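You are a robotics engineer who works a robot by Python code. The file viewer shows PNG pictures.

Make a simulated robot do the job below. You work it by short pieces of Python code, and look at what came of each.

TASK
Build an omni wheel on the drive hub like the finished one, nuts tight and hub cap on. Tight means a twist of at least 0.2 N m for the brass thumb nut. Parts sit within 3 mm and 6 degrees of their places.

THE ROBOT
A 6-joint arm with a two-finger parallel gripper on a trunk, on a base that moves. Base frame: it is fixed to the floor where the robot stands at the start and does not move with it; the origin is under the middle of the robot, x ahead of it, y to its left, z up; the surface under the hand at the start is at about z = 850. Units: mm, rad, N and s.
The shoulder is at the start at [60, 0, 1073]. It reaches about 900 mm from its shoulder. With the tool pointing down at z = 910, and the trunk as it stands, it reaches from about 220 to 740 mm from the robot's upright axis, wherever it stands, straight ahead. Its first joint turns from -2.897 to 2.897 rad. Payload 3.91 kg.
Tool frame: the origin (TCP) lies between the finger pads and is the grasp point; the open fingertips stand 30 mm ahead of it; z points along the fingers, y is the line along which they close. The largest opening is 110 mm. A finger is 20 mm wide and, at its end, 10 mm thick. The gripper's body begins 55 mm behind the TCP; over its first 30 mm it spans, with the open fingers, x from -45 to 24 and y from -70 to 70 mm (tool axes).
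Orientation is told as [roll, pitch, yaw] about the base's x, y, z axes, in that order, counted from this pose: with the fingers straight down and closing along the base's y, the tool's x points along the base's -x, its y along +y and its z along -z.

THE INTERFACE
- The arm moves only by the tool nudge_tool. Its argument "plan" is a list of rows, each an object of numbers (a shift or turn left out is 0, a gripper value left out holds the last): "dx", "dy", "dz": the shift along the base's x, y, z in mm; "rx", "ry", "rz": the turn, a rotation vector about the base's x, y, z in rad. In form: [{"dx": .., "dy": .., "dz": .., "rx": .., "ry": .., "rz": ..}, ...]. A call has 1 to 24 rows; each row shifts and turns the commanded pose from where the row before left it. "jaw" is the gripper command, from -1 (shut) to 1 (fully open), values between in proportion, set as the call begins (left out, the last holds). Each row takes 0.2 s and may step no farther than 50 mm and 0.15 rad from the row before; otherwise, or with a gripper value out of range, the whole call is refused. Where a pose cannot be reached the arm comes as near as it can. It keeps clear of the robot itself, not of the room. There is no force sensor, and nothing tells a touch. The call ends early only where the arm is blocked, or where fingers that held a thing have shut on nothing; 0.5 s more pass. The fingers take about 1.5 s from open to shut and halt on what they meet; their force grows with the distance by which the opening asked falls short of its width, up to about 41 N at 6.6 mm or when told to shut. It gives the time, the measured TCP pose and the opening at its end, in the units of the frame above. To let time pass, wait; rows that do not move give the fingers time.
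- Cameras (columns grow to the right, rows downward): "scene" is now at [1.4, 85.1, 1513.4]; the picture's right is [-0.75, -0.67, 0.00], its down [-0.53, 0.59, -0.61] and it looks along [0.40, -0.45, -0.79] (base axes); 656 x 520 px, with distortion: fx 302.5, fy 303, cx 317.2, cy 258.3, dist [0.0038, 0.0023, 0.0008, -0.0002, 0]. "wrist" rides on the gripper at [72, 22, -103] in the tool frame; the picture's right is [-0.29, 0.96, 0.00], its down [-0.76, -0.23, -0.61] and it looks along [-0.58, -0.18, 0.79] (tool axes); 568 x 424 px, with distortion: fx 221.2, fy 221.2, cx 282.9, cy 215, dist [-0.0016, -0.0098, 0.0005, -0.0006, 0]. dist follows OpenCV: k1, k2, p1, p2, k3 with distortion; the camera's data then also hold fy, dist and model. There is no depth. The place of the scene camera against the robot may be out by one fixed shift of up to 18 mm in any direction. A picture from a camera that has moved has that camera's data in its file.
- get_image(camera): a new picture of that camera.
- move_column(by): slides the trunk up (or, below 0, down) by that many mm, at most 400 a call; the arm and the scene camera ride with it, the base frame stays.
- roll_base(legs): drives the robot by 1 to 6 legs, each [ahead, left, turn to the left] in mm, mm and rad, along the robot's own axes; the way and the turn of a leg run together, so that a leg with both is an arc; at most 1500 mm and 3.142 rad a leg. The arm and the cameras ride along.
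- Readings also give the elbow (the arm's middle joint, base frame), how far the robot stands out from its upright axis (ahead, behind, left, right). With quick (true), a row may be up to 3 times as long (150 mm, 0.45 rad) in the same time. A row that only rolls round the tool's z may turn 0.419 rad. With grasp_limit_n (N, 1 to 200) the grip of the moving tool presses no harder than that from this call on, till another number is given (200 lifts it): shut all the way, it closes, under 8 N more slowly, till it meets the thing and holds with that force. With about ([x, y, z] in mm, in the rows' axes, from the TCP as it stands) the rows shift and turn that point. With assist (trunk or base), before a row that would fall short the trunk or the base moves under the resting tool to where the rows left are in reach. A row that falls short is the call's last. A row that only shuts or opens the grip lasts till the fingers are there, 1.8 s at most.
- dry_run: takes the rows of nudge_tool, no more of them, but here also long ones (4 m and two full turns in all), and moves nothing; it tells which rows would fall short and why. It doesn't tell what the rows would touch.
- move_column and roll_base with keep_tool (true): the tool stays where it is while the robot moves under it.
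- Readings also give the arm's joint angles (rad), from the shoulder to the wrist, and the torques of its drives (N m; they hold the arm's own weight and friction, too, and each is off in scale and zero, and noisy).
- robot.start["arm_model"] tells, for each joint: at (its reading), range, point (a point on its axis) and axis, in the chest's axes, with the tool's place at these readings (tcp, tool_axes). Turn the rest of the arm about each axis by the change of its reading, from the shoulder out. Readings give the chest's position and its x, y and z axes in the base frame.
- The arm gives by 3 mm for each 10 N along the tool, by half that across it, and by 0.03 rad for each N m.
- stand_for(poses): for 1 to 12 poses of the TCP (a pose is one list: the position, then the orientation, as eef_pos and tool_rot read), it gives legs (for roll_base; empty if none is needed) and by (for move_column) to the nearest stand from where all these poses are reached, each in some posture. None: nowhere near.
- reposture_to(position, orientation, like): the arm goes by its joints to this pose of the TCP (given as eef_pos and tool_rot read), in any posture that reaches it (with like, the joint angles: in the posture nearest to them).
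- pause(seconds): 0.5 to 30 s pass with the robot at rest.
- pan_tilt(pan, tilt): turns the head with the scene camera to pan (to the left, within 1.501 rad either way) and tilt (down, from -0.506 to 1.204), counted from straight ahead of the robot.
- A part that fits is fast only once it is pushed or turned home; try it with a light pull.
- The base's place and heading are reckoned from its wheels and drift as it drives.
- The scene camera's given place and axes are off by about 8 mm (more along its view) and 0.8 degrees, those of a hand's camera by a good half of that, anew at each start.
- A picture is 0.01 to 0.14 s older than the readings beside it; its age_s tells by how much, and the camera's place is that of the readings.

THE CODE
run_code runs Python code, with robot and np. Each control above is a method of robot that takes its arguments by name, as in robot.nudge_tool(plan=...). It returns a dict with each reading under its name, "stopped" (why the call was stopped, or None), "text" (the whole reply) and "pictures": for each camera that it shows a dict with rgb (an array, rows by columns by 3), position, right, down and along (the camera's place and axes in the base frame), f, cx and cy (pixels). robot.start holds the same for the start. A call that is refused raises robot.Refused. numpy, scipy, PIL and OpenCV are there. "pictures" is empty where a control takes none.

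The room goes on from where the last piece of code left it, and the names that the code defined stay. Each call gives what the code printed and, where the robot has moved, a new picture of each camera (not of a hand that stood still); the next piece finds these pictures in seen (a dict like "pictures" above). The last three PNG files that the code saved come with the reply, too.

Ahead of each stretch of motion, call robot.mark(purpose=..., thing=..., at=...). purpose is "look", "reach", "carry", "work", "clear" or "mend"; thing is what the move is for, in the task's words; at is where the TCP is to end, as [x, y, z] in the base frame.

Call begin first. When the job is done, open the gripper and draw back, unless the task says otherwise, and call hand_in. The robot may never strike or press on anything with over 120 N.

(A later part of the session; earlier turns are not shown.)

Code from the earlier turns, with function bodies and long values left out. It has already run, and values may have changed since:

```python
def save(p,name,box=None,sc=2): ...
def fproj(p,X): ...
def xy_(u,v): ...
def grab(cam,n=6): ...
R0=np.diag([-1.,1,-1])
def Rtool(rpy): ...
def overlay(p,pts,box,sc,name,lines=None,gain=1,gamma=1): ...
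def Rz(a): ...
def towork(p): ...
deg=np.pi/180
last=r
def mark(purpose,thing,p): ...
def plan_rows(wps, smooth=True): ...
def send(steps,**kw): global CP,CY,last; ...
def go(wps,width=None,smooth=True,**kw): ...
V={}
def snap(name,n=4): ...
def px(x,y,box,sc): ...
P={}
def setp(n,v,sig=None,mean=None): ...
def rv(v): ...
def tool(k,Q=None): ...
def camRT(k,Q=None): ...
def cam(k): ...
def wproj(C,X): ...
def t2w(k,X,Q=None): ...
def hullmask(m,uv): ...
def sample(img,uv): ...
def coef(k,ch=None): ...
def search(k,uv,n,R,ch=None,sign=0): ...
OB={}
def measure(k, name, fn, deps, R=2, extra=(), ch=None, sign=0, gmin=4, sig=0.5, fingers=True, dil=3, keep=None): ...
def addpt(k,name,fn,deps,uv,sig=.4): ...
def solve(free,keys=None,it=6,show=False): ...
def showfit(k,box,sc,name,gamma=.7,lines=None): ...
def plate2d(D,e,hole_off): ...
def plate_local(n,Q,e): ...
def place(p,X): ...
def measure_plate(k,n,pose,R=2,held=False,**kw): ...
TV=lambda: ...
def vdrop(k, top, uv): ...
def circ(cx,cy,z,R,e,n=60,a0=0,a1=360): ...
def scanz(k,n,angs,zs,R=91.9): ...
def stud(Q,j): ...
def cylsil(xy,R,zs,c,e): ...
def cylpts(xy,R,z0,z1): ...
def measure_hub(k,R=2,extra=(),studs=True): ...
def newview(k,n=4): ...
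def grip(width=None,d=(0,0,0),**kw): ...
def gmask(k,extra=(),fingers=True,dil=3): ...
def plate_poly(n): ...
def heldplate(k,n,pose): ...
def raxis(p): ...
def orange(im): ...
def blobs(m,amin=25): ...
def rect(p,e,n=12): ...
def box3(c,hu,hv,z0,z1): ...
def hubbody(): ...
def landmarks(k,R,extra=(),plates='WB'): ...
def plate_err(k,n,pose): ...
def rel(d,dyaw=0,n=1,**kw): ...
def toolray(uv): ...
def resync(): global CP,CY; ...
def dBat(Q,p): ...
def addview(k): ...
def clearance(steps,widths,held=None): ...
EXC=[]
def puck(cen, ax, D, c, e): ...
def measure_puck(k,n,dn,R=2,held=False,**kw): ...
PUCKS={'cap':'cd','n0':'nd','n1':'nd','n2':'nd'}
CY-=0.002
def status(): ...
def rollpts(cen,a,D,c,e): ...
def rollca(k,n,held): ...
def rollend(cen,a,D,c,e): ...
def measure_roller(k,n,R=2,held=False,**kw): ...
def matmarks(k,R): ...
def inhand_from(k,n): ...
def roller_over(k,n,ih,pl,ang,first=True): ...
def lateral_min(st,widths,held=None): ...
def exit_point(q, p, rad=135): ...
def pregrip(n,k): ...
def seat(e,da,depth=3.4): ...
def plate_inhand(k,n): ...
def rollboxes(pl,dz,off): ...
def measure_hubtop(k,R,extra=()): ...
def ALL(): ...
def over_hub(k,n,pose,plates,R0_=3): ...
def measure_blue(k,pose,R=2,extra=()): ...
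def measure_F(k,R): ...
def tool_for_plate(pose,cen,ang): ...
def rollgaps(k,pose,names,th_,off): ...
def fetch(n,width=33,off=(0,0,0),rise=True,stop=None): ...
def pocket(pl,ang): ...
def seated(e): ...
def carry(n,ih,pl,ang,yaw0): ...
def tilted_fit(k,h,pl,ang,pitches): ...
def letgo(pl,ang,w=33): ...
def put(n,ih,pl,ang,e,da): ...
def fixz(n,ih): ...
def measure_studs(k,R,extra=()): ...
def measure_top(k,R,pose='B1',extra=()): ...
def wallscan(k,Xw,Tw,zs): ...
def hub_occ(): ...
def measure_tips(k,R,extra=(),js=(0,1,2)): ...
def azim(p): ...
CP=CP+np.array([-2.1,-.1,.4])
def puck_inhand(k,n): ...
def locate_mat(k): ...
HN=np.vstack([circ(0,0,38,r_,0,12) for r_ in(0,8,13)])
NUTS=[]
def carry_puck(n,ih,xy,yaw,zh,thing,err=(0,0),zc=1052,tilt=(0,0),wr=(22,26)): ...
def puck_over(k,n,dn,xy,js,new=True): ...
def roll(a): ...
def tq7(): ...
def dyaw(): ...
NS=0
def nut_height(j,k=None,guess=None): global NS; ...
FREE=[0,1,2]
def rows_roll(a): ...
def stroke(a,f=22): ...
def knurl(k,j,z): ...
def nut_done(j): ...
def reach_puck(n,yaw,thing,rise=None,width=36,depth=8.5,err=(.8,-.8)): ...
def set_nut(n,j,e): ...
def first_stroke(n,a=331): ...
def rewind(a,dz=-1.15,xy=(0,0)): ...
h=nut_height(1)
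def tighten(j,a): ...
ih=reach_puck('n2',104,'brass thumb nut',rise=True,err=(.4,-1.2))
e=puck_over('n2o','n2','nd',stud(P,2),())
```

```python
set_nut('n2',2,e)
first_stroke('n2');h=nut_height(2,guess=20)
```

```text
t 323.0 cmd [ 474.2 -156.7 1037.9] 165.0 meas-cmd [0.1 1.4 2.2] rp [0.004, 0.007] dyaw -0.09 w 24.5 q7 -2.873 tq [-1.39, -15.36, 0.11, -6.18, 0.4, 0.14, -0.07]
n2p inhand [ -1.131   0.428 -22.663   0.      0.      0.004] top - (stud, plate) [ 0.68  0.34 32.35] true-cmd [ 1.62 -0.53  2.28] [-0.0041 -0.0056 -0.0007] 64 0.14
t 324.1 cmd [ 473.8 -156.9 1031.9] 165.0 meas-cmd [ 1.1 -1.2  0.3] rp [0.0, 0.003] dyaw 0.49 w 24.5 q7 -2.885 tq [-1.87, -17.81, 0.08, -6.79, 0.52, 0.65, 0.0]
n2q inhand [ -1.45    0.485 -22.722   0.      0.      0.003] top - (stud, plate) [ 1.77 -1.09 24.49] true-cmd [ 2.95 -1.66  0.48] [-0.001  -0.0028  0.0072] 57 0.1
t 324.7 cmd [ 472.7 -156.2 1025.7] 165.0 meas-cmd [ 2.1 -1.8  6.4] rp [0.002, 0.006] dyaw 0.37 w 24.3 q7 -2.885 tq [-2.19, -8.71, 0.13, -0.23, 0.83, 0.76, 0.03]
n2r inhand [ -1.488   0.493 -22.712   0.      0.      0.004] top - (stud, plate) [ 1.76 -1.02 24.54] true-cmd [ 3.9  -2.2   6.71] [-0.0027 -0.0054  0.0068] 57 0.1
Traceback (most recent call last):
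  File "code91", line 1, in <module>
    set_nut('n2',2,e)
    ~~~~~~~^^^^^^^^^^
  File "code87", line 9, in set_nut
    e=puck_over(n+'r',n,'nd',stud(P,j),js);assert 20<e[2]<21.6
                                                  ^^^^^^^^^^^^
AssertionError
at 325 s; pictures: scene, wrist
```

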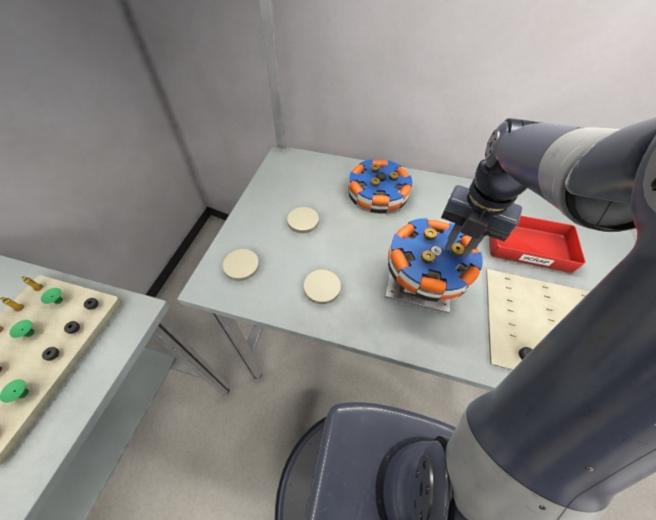

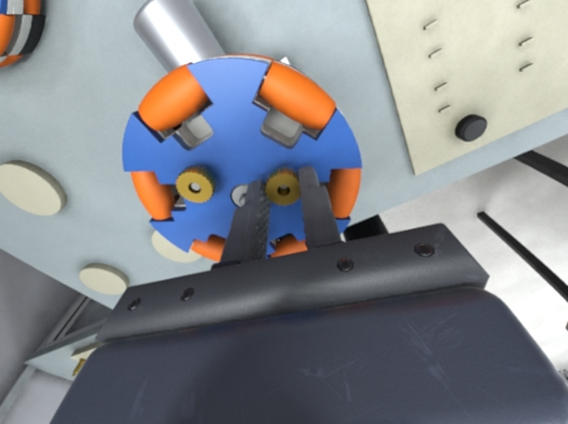

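```python
nh0=4.1
setp('n2h',[.5,-.1,-26.2,0,0,0],[3,.3,5,.001,.003,.02]);setp('nh',[nh0],.03)
for kk in('n2o','n2p','n2q','n2r'): e=puck_over(kk,'n2','nd',stud(P,2),(),new=False)
nut_height(2,'n2r',guess=21)
save(np.hstack([overlay(V[kk],[],(240,150,330,230),6,None,gamma=.7) for kk in('n2g','n2r','n1r')]),'a.png',None,1)
```

```text
n2o inhand [  1.315  -0.284 -26.937   0.      0.     -0.007] top - (stud, plate) [-0.19 -0.63 28.56] true-cmd [ 4.51 -3.29 14.96] [-0.0014 -0.003  -0.0017] 59 0.11
n2p inhand [  0.811  -0.123 -26.157   0.      0.      0.001] top - (stud, plate) [-1.03  1.36 28.85] true-cmd [ 3.15 -0.95 14.47] [-0.0041 -0.0056 -0.0007] 64 0.14
n2q inhand [  0.897  -0.175 -26.904   0.      0.     -0.012] top - (stud, plate) [-0.32  0.14 20.31] true-cmd [ 4.01 -2.31  6.68] [-0.001  -0.0028  0.0072] 57 0.1
n2r inhand [  0.722  -0.104 -26.673   0.      0.     -0.01 ] top - (stud, plate) [-0.21  0.1  20.56] true-cmd [ 3.9  -2.19  6.71] [-0.0027 -0.0054  0.0068] 57 0.1
n2r nut top 20.96 in hand [  0.49  -0.06 -26.28] true-cmd [ 3.9  -2.19  6.71] torque 0.09 dyaw 0.37
at 325 s; pictures: a.png
```

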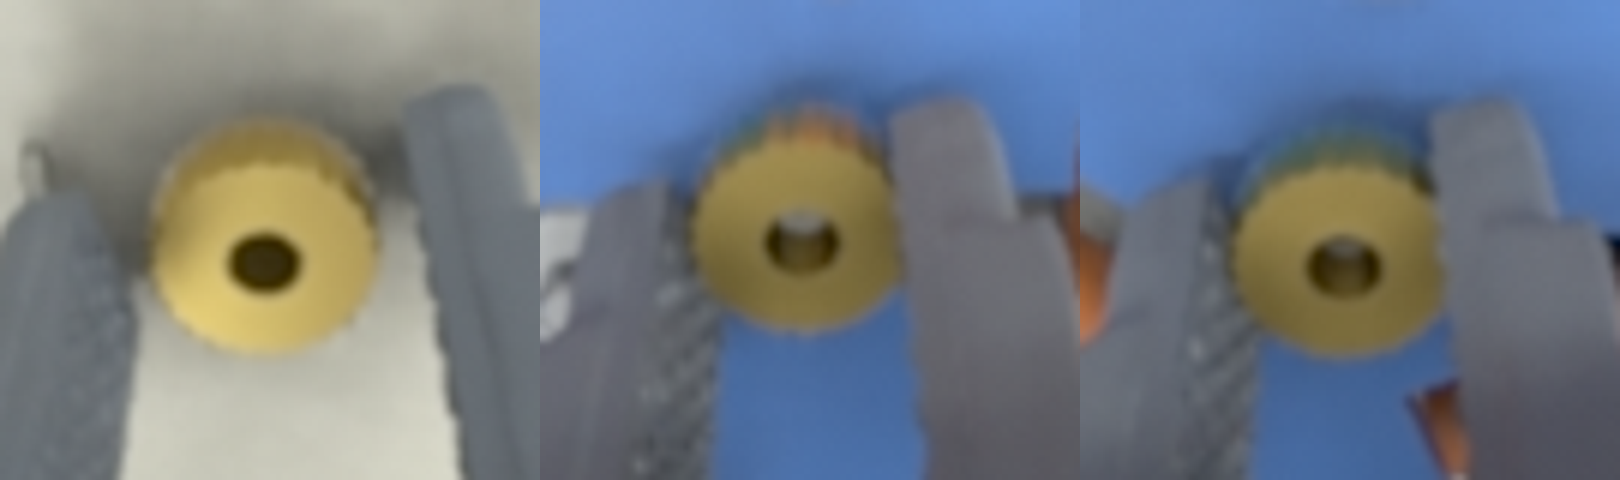

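```python
P['n2h'][:3]=[.5,-.06,-26.3]
rel((3.0,-2.0,4.1))
first_stroke('n2');h=nut_height(2,guess=20);assert h<20.4
rewind(331,-4.2,stud(P,2)-[.7,0]-CP[:2]);stroke(331);h=nut_height(2);assert h<19.1
rewind(331);stroke(331);h=nut_height(2)
rewind(331);stroke(331);h=nut_height(2);print(knurl('ns%d'%NS,2,h))
```

```text
t 325.1 cmd [ 475.7 -158.2 1029.8] 165.0 meas-cmd [-0.8  0.2  2.3] rp [0.001, 0.002] dyaw 0.54 w 24.3 q7 -2.89 tq [1.14, -15.7, 0.1, -8.13, -0.05, -0.01, -0.1]
t 328.4 cmd [ 475.7 -158.  1029.3] -166.0 meas-cmd [0.6 0.3 1.9] rp [0.001, -0.004] dyaw 0.19 w 24.3 q7 2.894 tq [-0.33, -17.21, 0.18, -7.15, 0.12, 0.19, -0.02]
ns16 nut top 19.88 in hand [  0.63  -0.1  -26.15] true-cmd [ 1.33 -0.29  1.89] torque 0.04 dyaw 0.19
t 332.4 cmd [ 475.6 -158.3 1025.1] 165.0 meas-cmd [0.2 1.1 0.2] rp [0.004, -0.002] dyaw 0.54 w 33.1 q7 -2.887 tq [0.09, -17.12, 0.04, -8.36, -0.08, -0.13, -0.06]
t 336.2 cmd [ 475.6 -158.3 1025.1] -166.0 meas-cmd [ 0.6  0.7 -0.5] rp [0.002, -0.005] dyaw 0.42 w 24.6 q7 2.889 tq [-0.42, -19.88, 0.16, -12.08, 0.24, -0.37, -0.07]
ns17 nut top 18.77 in hand [ -0.23  -0.03 -20.74] true-cmd [ 0.57 -0.04 -0.42] torque -0.01 dyaw 0.42
t 340.0 cmd [ 475.6 -158.3 1024. ] 165.0 meas-cmd [-0.4  1.4  1.3] rp [0.003, -0.004] dyaw 0.14 w 32.7 q7 -2.883 tq [0.85, -17.18, -0.01, -8.14, -0.07, -0.11, -0.09]
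t 344.1 cmd [ 475.6 -158.3 1024. ] -166.0 meas-cmd [-0.8  0.6 -1.8] rp [0.002, -0.004] dyaw 0.25 w 24.6 q7 2.896 tq [-0.79, -19.76, 0.1, -11.67, 0.2, -0.38, -0.05]
ns18 nut top 17.63 in hand [ -0.42  -0.08 -20.72] true-cmd [ 0.39 -0.13 -0.44] torque 0.01 dyaw 0.25
t 347.9 cmd [ 475.6 -158.3 1022.8] 165.0 meas-cmd [-0.6  1.2 -0.8] rp [0.004, -0.001] dyaw 0.66 w 32.6 q7 -2.889 tq [-0.26, -17.15, 0.09, -8.28, 0.01, -0.12, -0.02]
t 351.8 cmd [ 475.6 -158.3 1022.8] -166.0 meas-cmd [ 0.1  0.1 -0.1] rp [0.001, -0.003] dyaw 0.36 w 24.8 q7 2.892 tq [0.16, -19.85, 0.1, -11.82, 0.28, -0.42, -0.09]
ns19 nut top 16.32 in hand [ -0.38  -0.13 -21.25] true-cmd [ 0.44 -0.18 -0.06] torque -0.03 dyaw 0.36
(24, 1640, np.float64(-2.6), np.float64(-2.6))
at 352 s; pictures: scene, wrist
```

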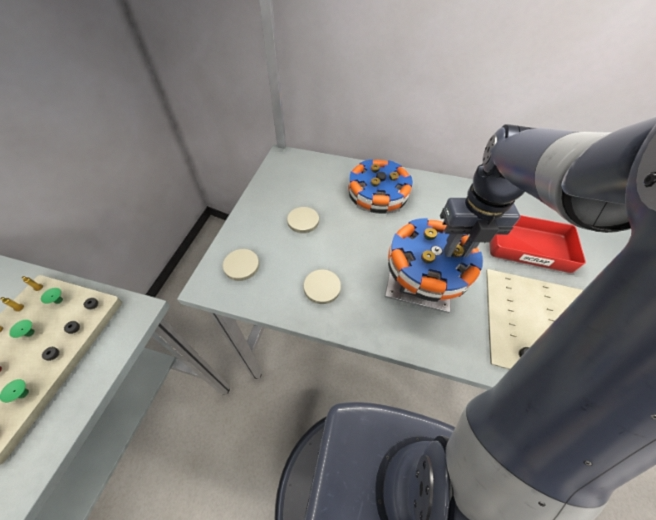

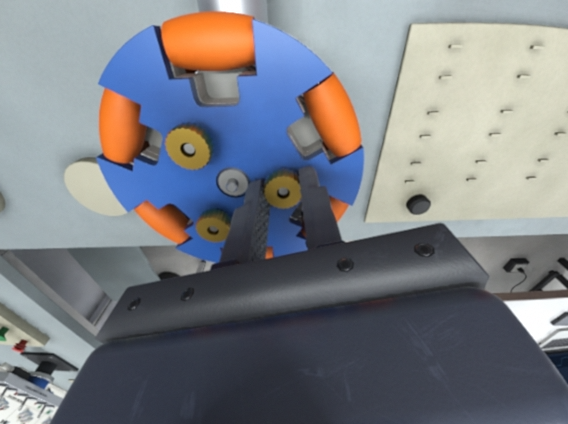

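```python
import inspect
mark('work','brass thumb nut',CP+[0,0,-.8])
rewind(240,-.8);status()
tighten(2,139);status()
```

```text
t 355.3 cmd [ 475.6 -158.3 1022. ] 74.0 meas-cmd [ 1.3  0.8 -0.3] rp [0.001, 0.002] dyaw 0.56 w 32.8 q7 -1.302 tq [-0.46, -18.35, 0.0, -8.39, -0.05, -0.12, -0.05]
t 355.3 cmd [ 475.6 -158.3 1022. ] 74.0 meas-cmd [ 1.3  0.8 -0.3] rp [0.001, 0.002] dyaw 0.56 w 32.8 q7 -1.302 tq [-0.46, -18.35, 0.0, -8.39, -0.05, -0.12, -0.05]
t 357.4 cmd [ 475.6 -158.3 1022. ] -65.0 meas-cmd [ 0.5 -0.1  1.6] rp [0.001, -0.001] dyaw 0.79 w 24.2 q7 1.117 tq [0.22, -17.51, 0.14, -6.96, 0.26, 0.09, 0.17]
ns20 nut top 16.03 in hand [  0.53  -0.13 -22.03] true-cmd [0.61 0.56 1.23] torque 0.23 dyaw 0.79
phase -4.0
t 358.1 cmd [ 475.6 -158.3 1022. ] -87.5 meas-cmd [0.5 0.5 1.4] rp [0.001, 0.002] dyaw 0.6 w 24.8 q7 1.51 tq [1.99, -16.53, -0.02, -7.84, -0.15, 0.19, 0.22]
ns21 nut top 16.49 in hand [  1.     0.09 -21.44] true-cmd [0.55 0.97 1.1 ] torque 0.28 dyaw 0.6
knurl (24, 1836, np.float64(0.7), np.float64(0.7)) moved 4.7
t 358.7 cmd [ 475.6 -158.3 1022. ] -110.0 meas-cmd [ 0.4 -0.2  1.6] rp [0.0, 0.0] dyaw 1.21 w 24.5 q7 1.895 tq [0.49, -18.42, 0.12, -8.55, 0.38, 0.33, 0.37]
ns22 nut top 16.34 in hand [  0.33   0.03 -21.66] true-cmd [0.79 0.3  1.17] torque 0.43 dyaw 1.21
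knurl (24, 2100, np.float64(0.9), np.float64(0.9)) moved 0.2
t 358.7 cmd [ 475.6 -158.3 1022. ] -110.0 meas-cmd [ 0.4 -0.2  1.6] rp [0.0, 0.0] dyaw 1.21 w 24.5 q7 1.895 tq [0.49, -18.42, 0.12, -8.55, 0.38, 0.33, 0.37]
at 359 s; pictures: scene, wrist
```

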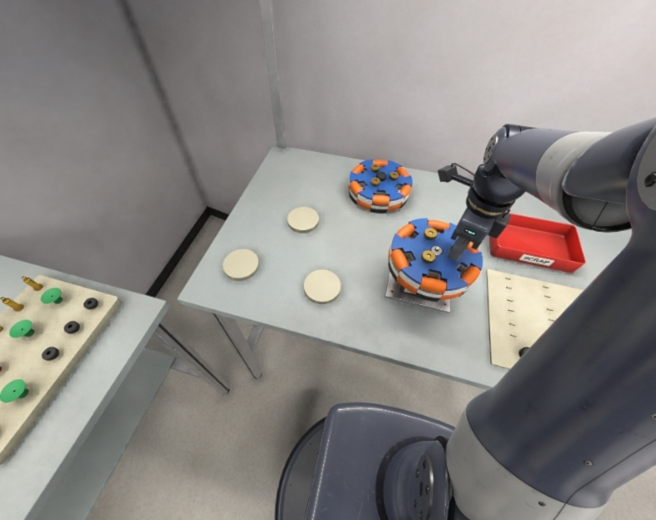

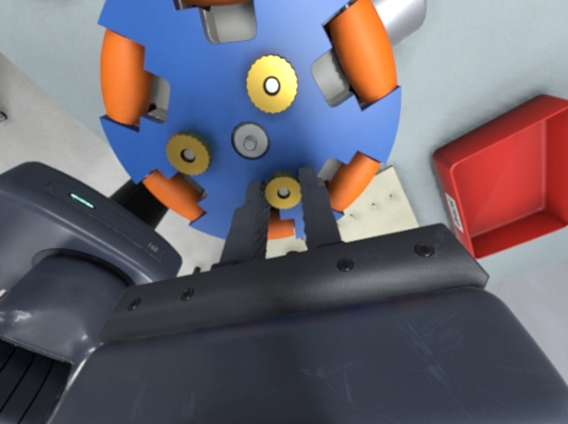

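```python
showfit('ns22',(150,40,350,230),5,'a.png')
print([k for k in OB if k[0] in('ns22','ns21','ns20')])
for k in ('ns19','ns20','ns21','ns22'): print(k,np.round(P['T_'+k],4))
```

```text
[('ns20', 'read'), ('ns20', 'B1'), ('ns21', 'read'), ('ns21', 'B1'), ('ns22', 'read'), ('ns22', 'B1')]
ns19 [ 476.0329 -158.5015 1022.7466   -0.0018    0.004     0.0073]
ns20 [ 476.2002 -157.7635 1023.2418   -0.0012    0.0009    0.0137]
ns21 [ 476.1412 -157.3568 1023.1056    0.0013   -0.0001    0.0124]
ns22 [ 476.3818 -158.018  1023.1794    0.0007    0.0005    0.0201]
at 359 s; pictures: a.png
```

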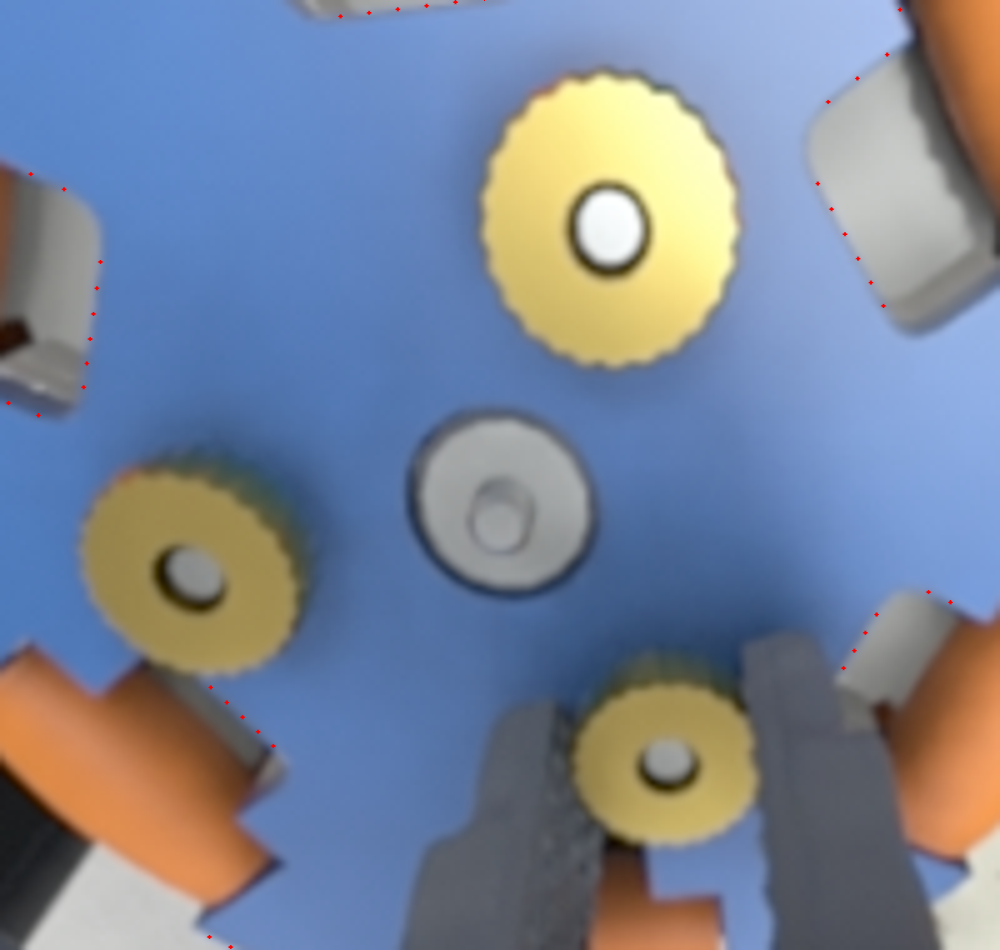

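```python
k='ns22';C=camRT(k);t,Rt=tool(k)
pts=[]
a=np.arange(24)*15*deg
for z,R in((985.2,11.8),(985.2,4),(993.2,4)):
    pts.append(np.c_[P['H'][0]+R*np.cos(a),P['H'][1]+R*np.sin(a),np.full(24,z)])
w=25
F=np.array([[x,sy*(w/2+y),z] for sy in(-1,1) for x in(-10,10) for y in(0,10) for z in np.linspace(3,30,10)],float)
pts.append(F@Rt.T+t)
overlay(V[k],wproj(C,np.vstack(pts)),(210,110,350,260),7,'a.png',gamma=.7)
print(HN.shape if hasattr(HN,'shape') else len(HN),PUCKS,[(k,np.round(V[k]['cmd'],2)) for k in V if k.endswith('g')][-4:])
```

```text
(36, 3) {'cap': 'cd'} [('r03g', array([ 408.36, -583.69,  905.  ,   -1.58])), ('n0g', array([ 365.95, -402.13,  891.2 ,    2.2 ])), ('n1g', array([ 361.77, -490.73,  891.08,    1.92])), ('n2g', array([ 366.31, -582.44,  892.05,    1.82]))]
at 359 s; pictures: a.png
```

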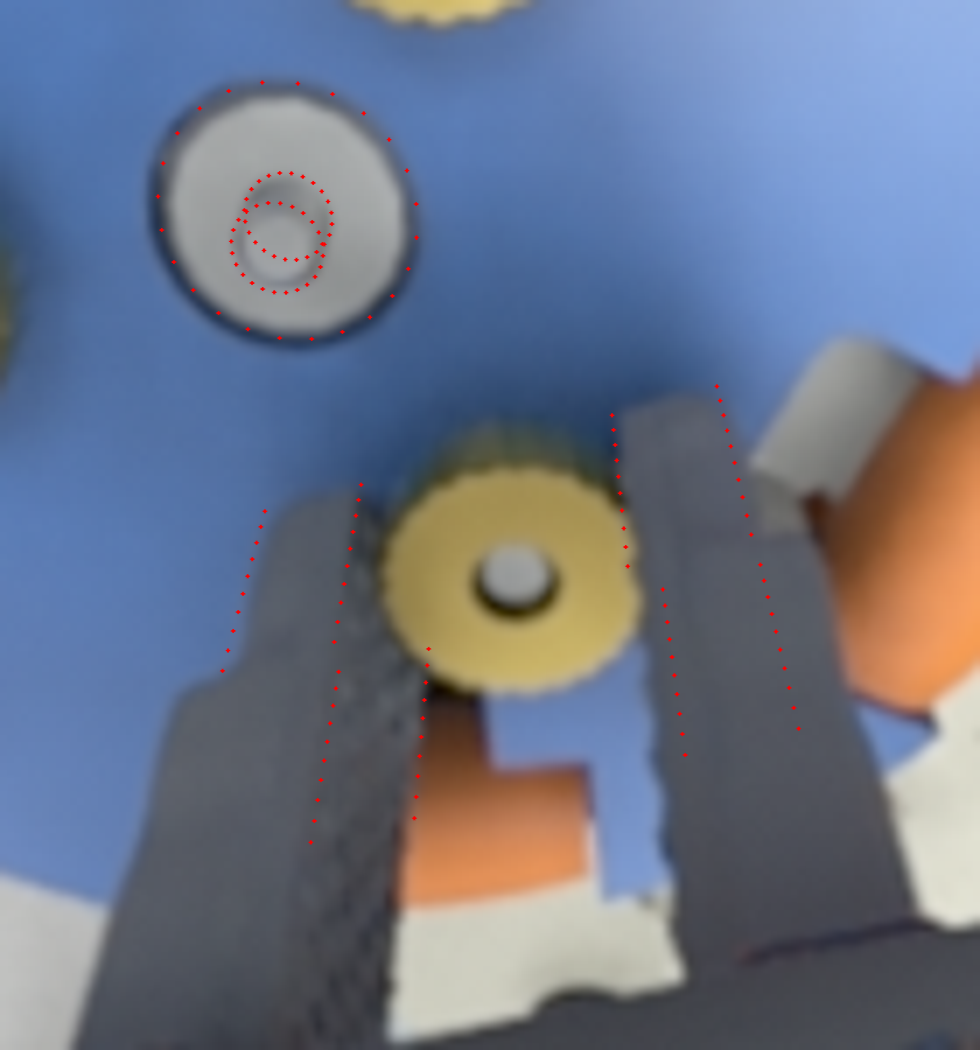

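```python
OFF=5.5;YC=-90.8
mark('clear','brass thumb nut',(*CP[:2],1050));grip(38)
EXC.append((stud(P,2),12.6,1001.5));NUTS.append(cylpts(stud(P,2),12.7,987,1001.5));FREE.remove(2)
offv=Rz(YC*deg)@np.array([OFF,0,0])
p=P['cap'][:3]+offv-[.8,-.8,0];q=CP.copy();y0=CY/deg;x,t=exit_point(q,p,135);zc=1054
st=plan_rows([(q[0],q[1],zc,None,14),(*x,zc,y0+(YC-y0)*.4),(p[0],p[1],950,YC),(p[0],p[1],p[2]+38,YC,22)])
m,cl=lateral_min(st,[38]);print(len(st),m,cl);assert m>=8
mark('reach','hub cap',p+[0,0,22.8]);send(st)
locate_mat('capa');d=P['cap'][:3]+offv+[0,0,22.8]-tool('capa')[0];print(d,P['cap'],P['cd'])
showfit('capa',(0,0,568,300),2,'a.png');showfit('capa',(220,110,350,240),7,'b.png');
```

```text
t 359.2 cmd [ 475.6 -158.3 1022. ] -110.0 meas-cmd [-0.1  0.1  1.1] rp [-0.001, -0.001] dyaw 0.24 w 38.4 q7 1.913 tq [-0.05, -17.65, 0.21, -8.9, -0.03, 0.0, -0.03]
15 13 [ 5  5  5 13 20 26 36 42 60 72 64 59 54 53 53]
t 363.1 cmd [ 357.  -356.3  902.3] -90.8 meas-cmd [1.5 2.3 1.3] rp [-0.001, 0.005] dyaw 0.35 w 38.4 q7 0.984 tq [-0.08, -18.06, 0.07, -4.89, 0.06, -0.08, -0.05]
true-cmd [0.69 1.44 1.48] [0.0046 0.0024 0.0055]
[  0.1088  -2.234  -16.6767] [ 357.8699 -351.6163  864.2995    0.       -0.0035    0.0024] [14.7597 10.4497]
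at 363 s; pictures: scene, wrist, a.png, b.png
```

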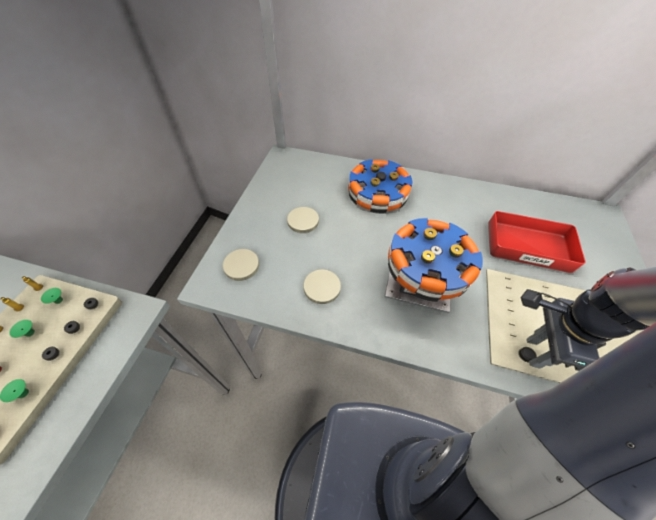

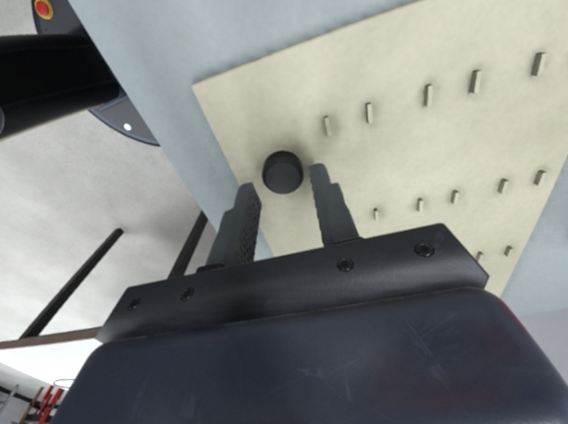

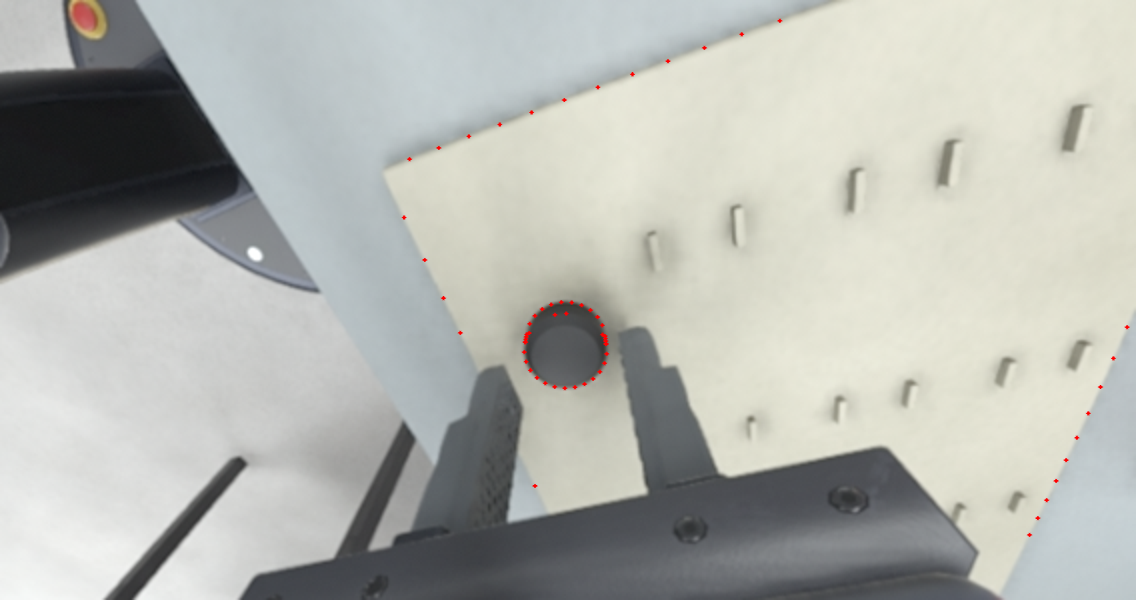

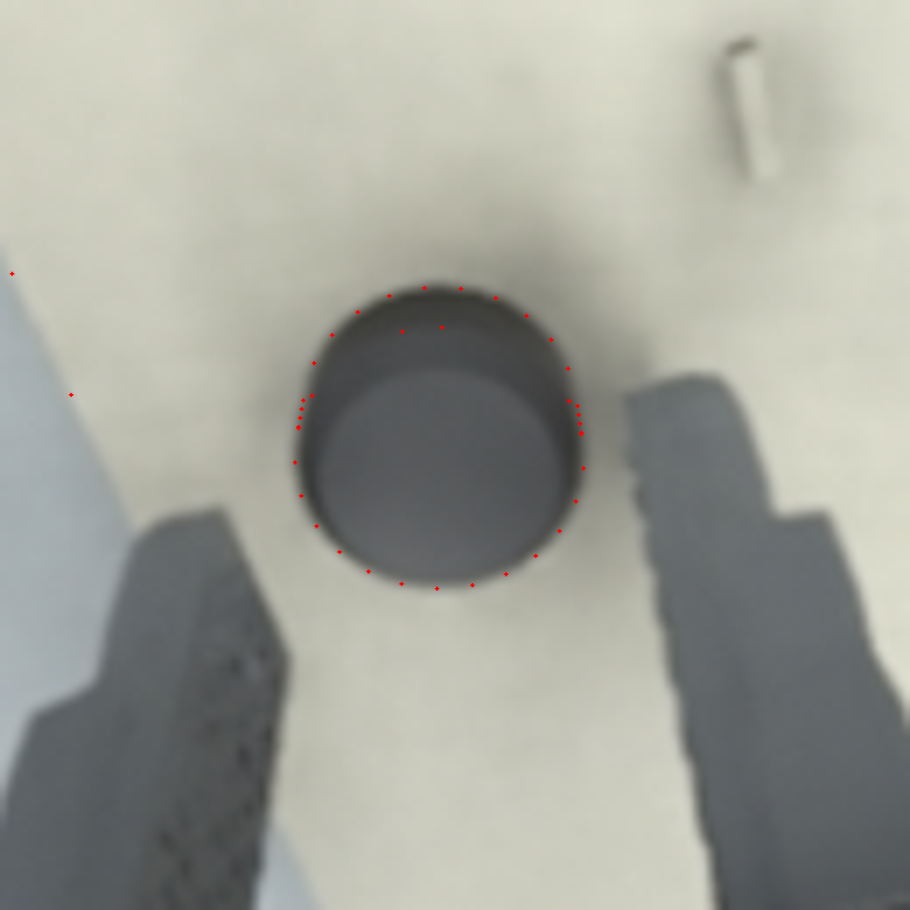

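```python
k='capa';C=camRT(k);c=P['cap'][:2];zb=P['cap'][2]-P['cd'][1];print(zb,P['mat'])
az=np.arctan2(*(C[0][:2]-c)[::-1])/deg
setp('cs',[c[0],c[1],15,8.5,12,13.5],[2,2,1,2,2,3])  # x,y,R,shoulder,Rtop,top
def capf(x,y,zb,d,az,e):
    return np.vstack([circ(x,y,zb,d[0],e,20,az-75,az+80),circ(x,y,zb+d[1],d[0],e,12,az-50,az+55),circ(x,y,zb+d[1],d[0],e,6,az+95,az+140),circ(x,y,zb+d[1],d[0],e,6,az-135,az-90),circ(x,y,zb+d[3],d[2],e,24,az-100,az+105),circ(x,y,zb+d[3],d[2],e,5,az+165,az+200)])
for R in(2,1.2,1):
    measure(k,'cs',lambda Q,c_,e:capf(*Q['cs'][:2],zb,Q['cs'][2:],az,e),['cs'],R,gmin=1.2,dil=0);solve(['cs'],keys=[(k,'cs')]);print(P['cs'],len(OB[(k,'cs')]['q']))
o=OB.pop((k,'cs'))
overlay(V[k],wproj(C,o['fn'](P,C[0],0)),(250,140,320,205),14,'a.png',gamma=.55);
```

```text
853.8497711990383 [ 441.4309 -457.0704  852.7348   -0.0078  121.6673  174.462 ]
[ 357.9256 -351.561    14.8195   10.238    12.1635   14.7615] 72
[ 357.9235 -351.5641   14.823    10.2808   12.1636   14.7496] 70
[ 357.9235 -351.565    14.8236   10.278    12.1634   14.7474] 70
at 363 s; pictures: a.png
```

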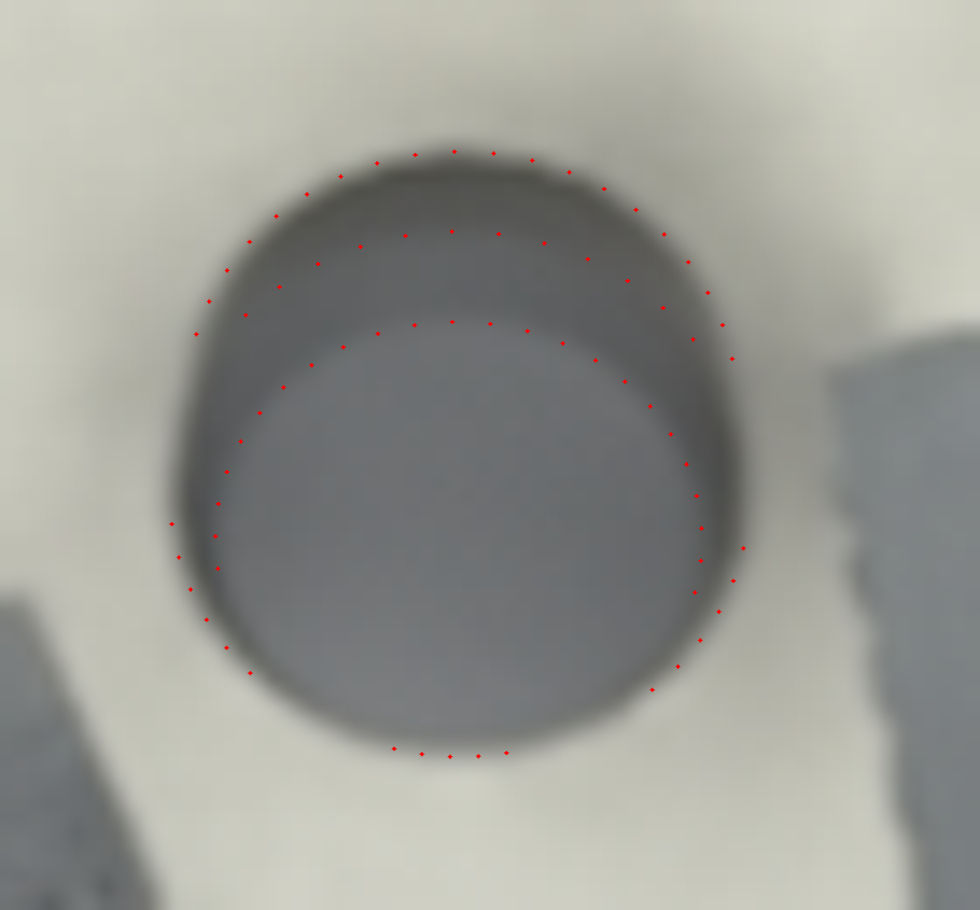

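```python
send(np.array([[d[0],d[1],d[2]*.3,0],[0,0,d[2]*.4,0],[0,0,d[2]*.3,0]]))
locate_mat('capg');ih=puck_inhand('capg','cap');print('before grip',ih)
showfit('capg',(220,110,350,240),7,'b.png');
```

```text
t 364.0 cmd [ 357.1 -358.6  885.6] -90.8 meas-cmd [-0.8  1.1  0.5] rp [-0.001, 0.007] dyaw 0.35 w 38.4 q7 0.979 tq [0.54, -19.17, 0.28, -4.51, -0.02, -0.06, -0.08]
true-cmd [-0.17  1.43  1.02] [0.0059 0.0023 0.0056]
before grip [ -5.3957   0.9456 -22.3684]
at 364 s; pictures: scene, wrist, b.png
```

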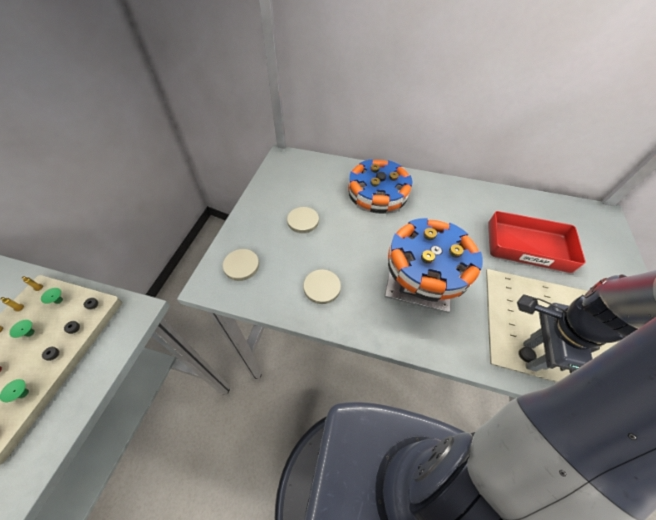

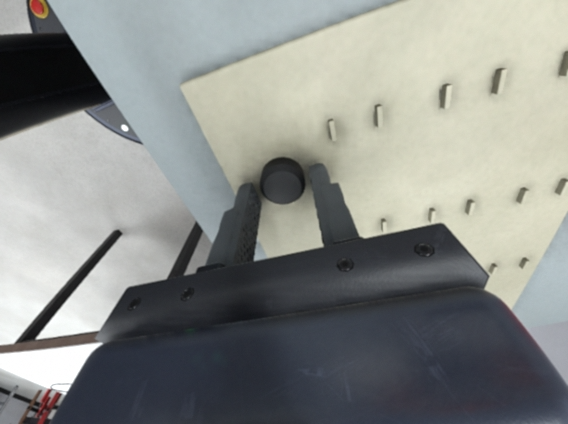

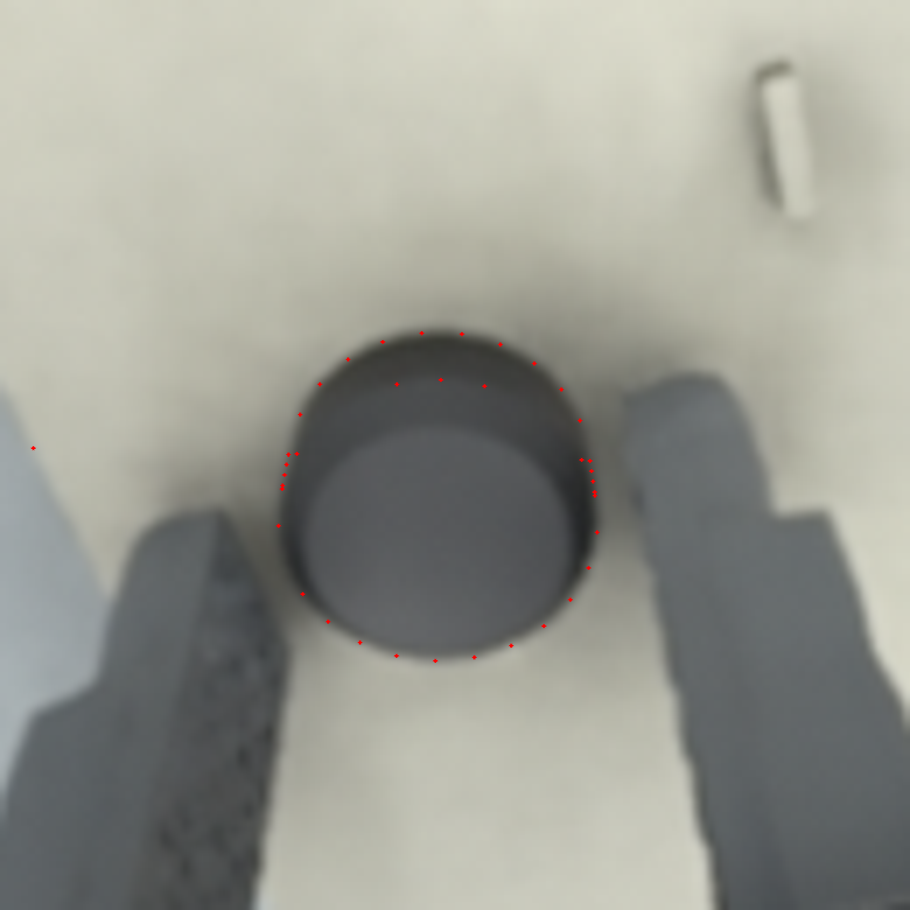

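```python
grip();print(last['grip_width'])
newview('capc');k='capc'
PUCKS.pop('cap')
setp('caph',[ih[0],0,ih[2],0,0,0],[1,.5,.4,.001,.003,.01])
for R in(3,1.2):
    measure_puck(k,'caph','cd',R,held=True,fingers=1,dil=0);solve(['caph'],keys=[(k,'caph')])
print(P['caph'])
showfit(k,(220,110,350,240),7,'b.png');
```

```text
t 364.6 cmd [ 357.1 -358.6  885.6] -90.8 meas-cmd [-0.4  1.   0.4] rp [-0.001, 0.005] dyaw 0.35 w 28.5 q7 0.979 tq [0.01, -18.38, 0.13, -4.99, 0.02, -0.03, -0.05]
28.5
[ -5.5716   0.0819 -22.2514   0.       0.0001  -0.0026]
at 365 s; pictures: scene, wrist, b.png
```

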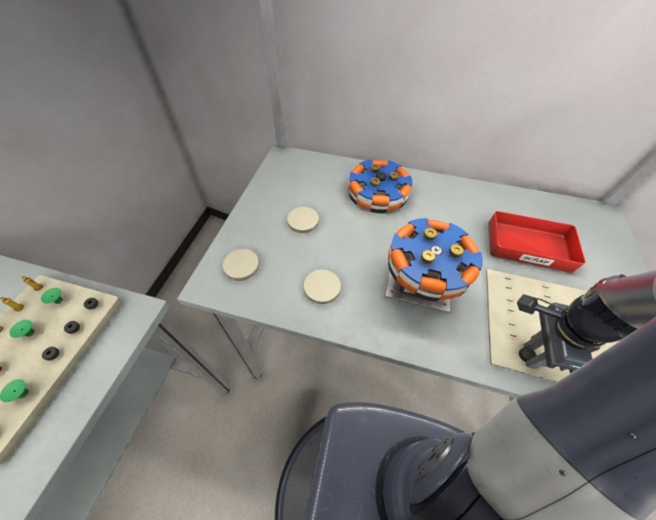

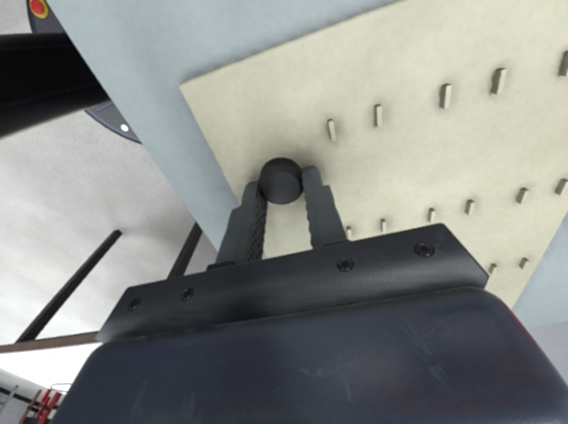

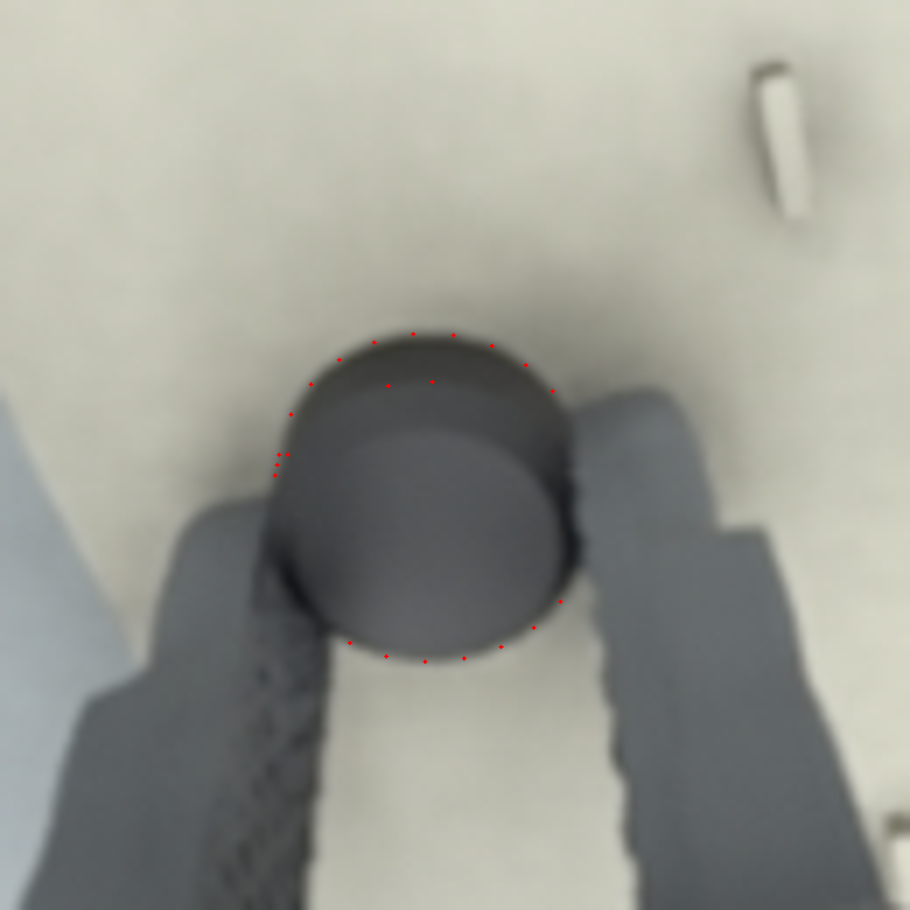

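```python
ih=P['caph'][:3].copy();HC=cylpts(ih[:2],15,ih[2]-10.5,ih[2]+4.5)@R0
p=CP.copy();q=P['H'][:2]-(Rz(YC*deg)@[ih[0],0,0])[:2]-[.5,-.2];x,t=exit_point(q,p,135);zc=1054
st=plan_rows([(p[0],p[1],925,None,18),(*x,zc,None),(q[0],q[1],zc,None),(q[0],q[1],1035,None,10)])
m,cl=lateral_min(st,[29],HC);print(m,cl);assert m>=8
mark('carry','hub cap',(*q,1018));send(st)
e=puck_over('capo','cap','cd',P['H'][:2],[])
showfit('capo',(120,0,440,280),3.5,'a.png');
```

```text
13 [55 55 55 53 51 53 69 50 34 30 19 17 13  6  4]
t 368.6 cmd [ 475.9 -127.7 1035. ] -90.8 meas-cmd [-0.7 -0.2  1.8] rp [-0.002, 0.0] dyaw 0.18 w 28.4 q7 1.651 tq [0.28, -16.92, 0.29, -9.13, 0.05, 0.04, -0.05]
capo inhand [ -5.643   0.036 -22.286   0.      0.     -0.002] top - (stud, plate) [-0.61  0.7  30.31] true-cmd [-0.05  0.43  2.77] [0.0003 0.003  0.0043] 91 0.13
at 369 s; pictures: scene, wrist, a.png
```

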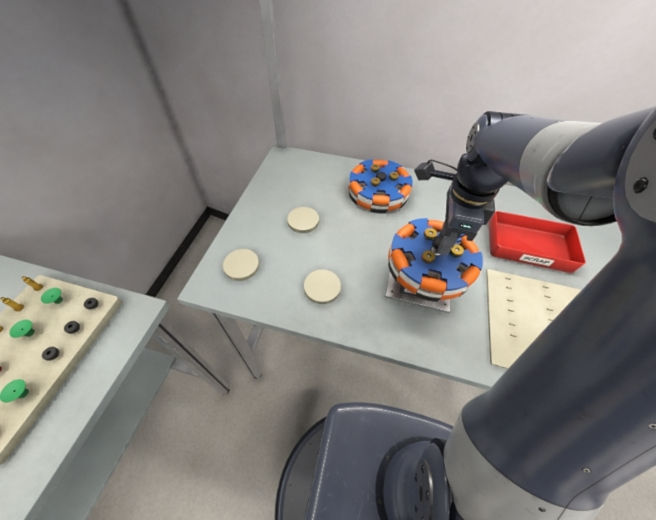

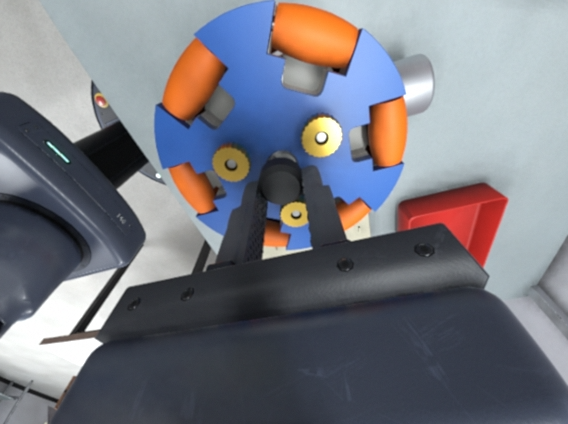

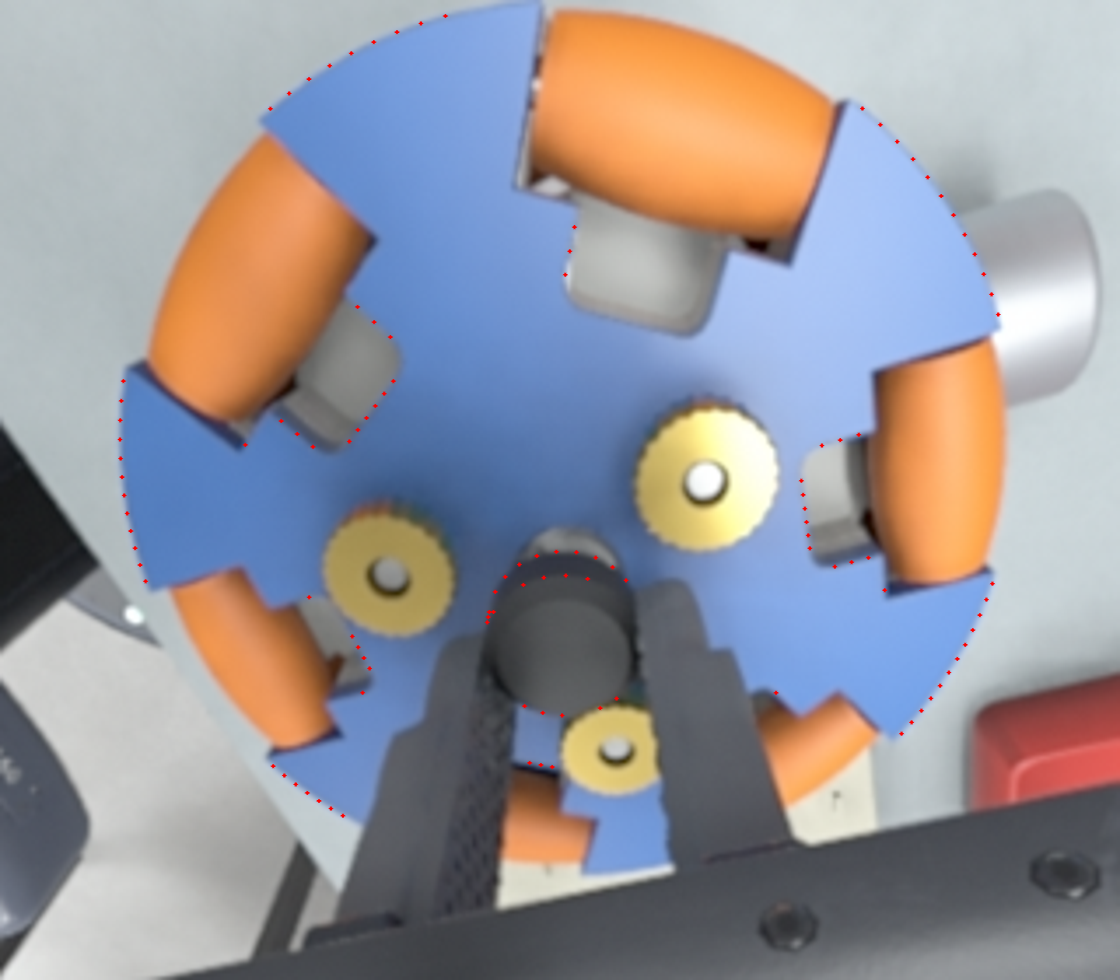

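```python
def finger_gap(k,w):
    t,Rt=tool(k);o=[]
    for j in range(3):
        c=Rt.T@(np.r_[stud(P,j),995]-t);dx=max(abs(c[0])-10,0);dy=max(abs(abs(c[1])-(w/2+5))-5,0);o.append(round(float(np.hypot(dx,dy)-12.6),1))
    return o
print(finger_gap('capo',29))
send(np.array([[-e[0],-e[1],-4.5,0],[0,0,-4,0]]))
e=puck_over('capo2','cap','cd',P['H'][:2],[]);print(finger_gap('capo2',29))
showfit('capo2',(180,80,380,260),5,'a.png');
```

```text
[2.4, 1.6, 12.5]
t 369.3 cmd [ 476.5 -128.4 1026.5] -90.8 meas-cmd [0.3 1.  1.7] rp [-0.002, 0.0] dyaw 0.18 w 28.4 q7 1.651 tq [0.88, -17.11, 0.13, -9.22, -0.03, -0.11, -0.1]
capo2 inhand [ -5.668   0.115 -22.184   0.      0.     -0.003] top - (stud, plate) [ 0.18  0.96 21.63] true-cmd [0.05 1.38 2.49] [-0.0003  0.0028  0.0045] 90 0.12
[1.8, 1.7, 13.1]
at 369 s; pictures: scene, wrist, a.png
```

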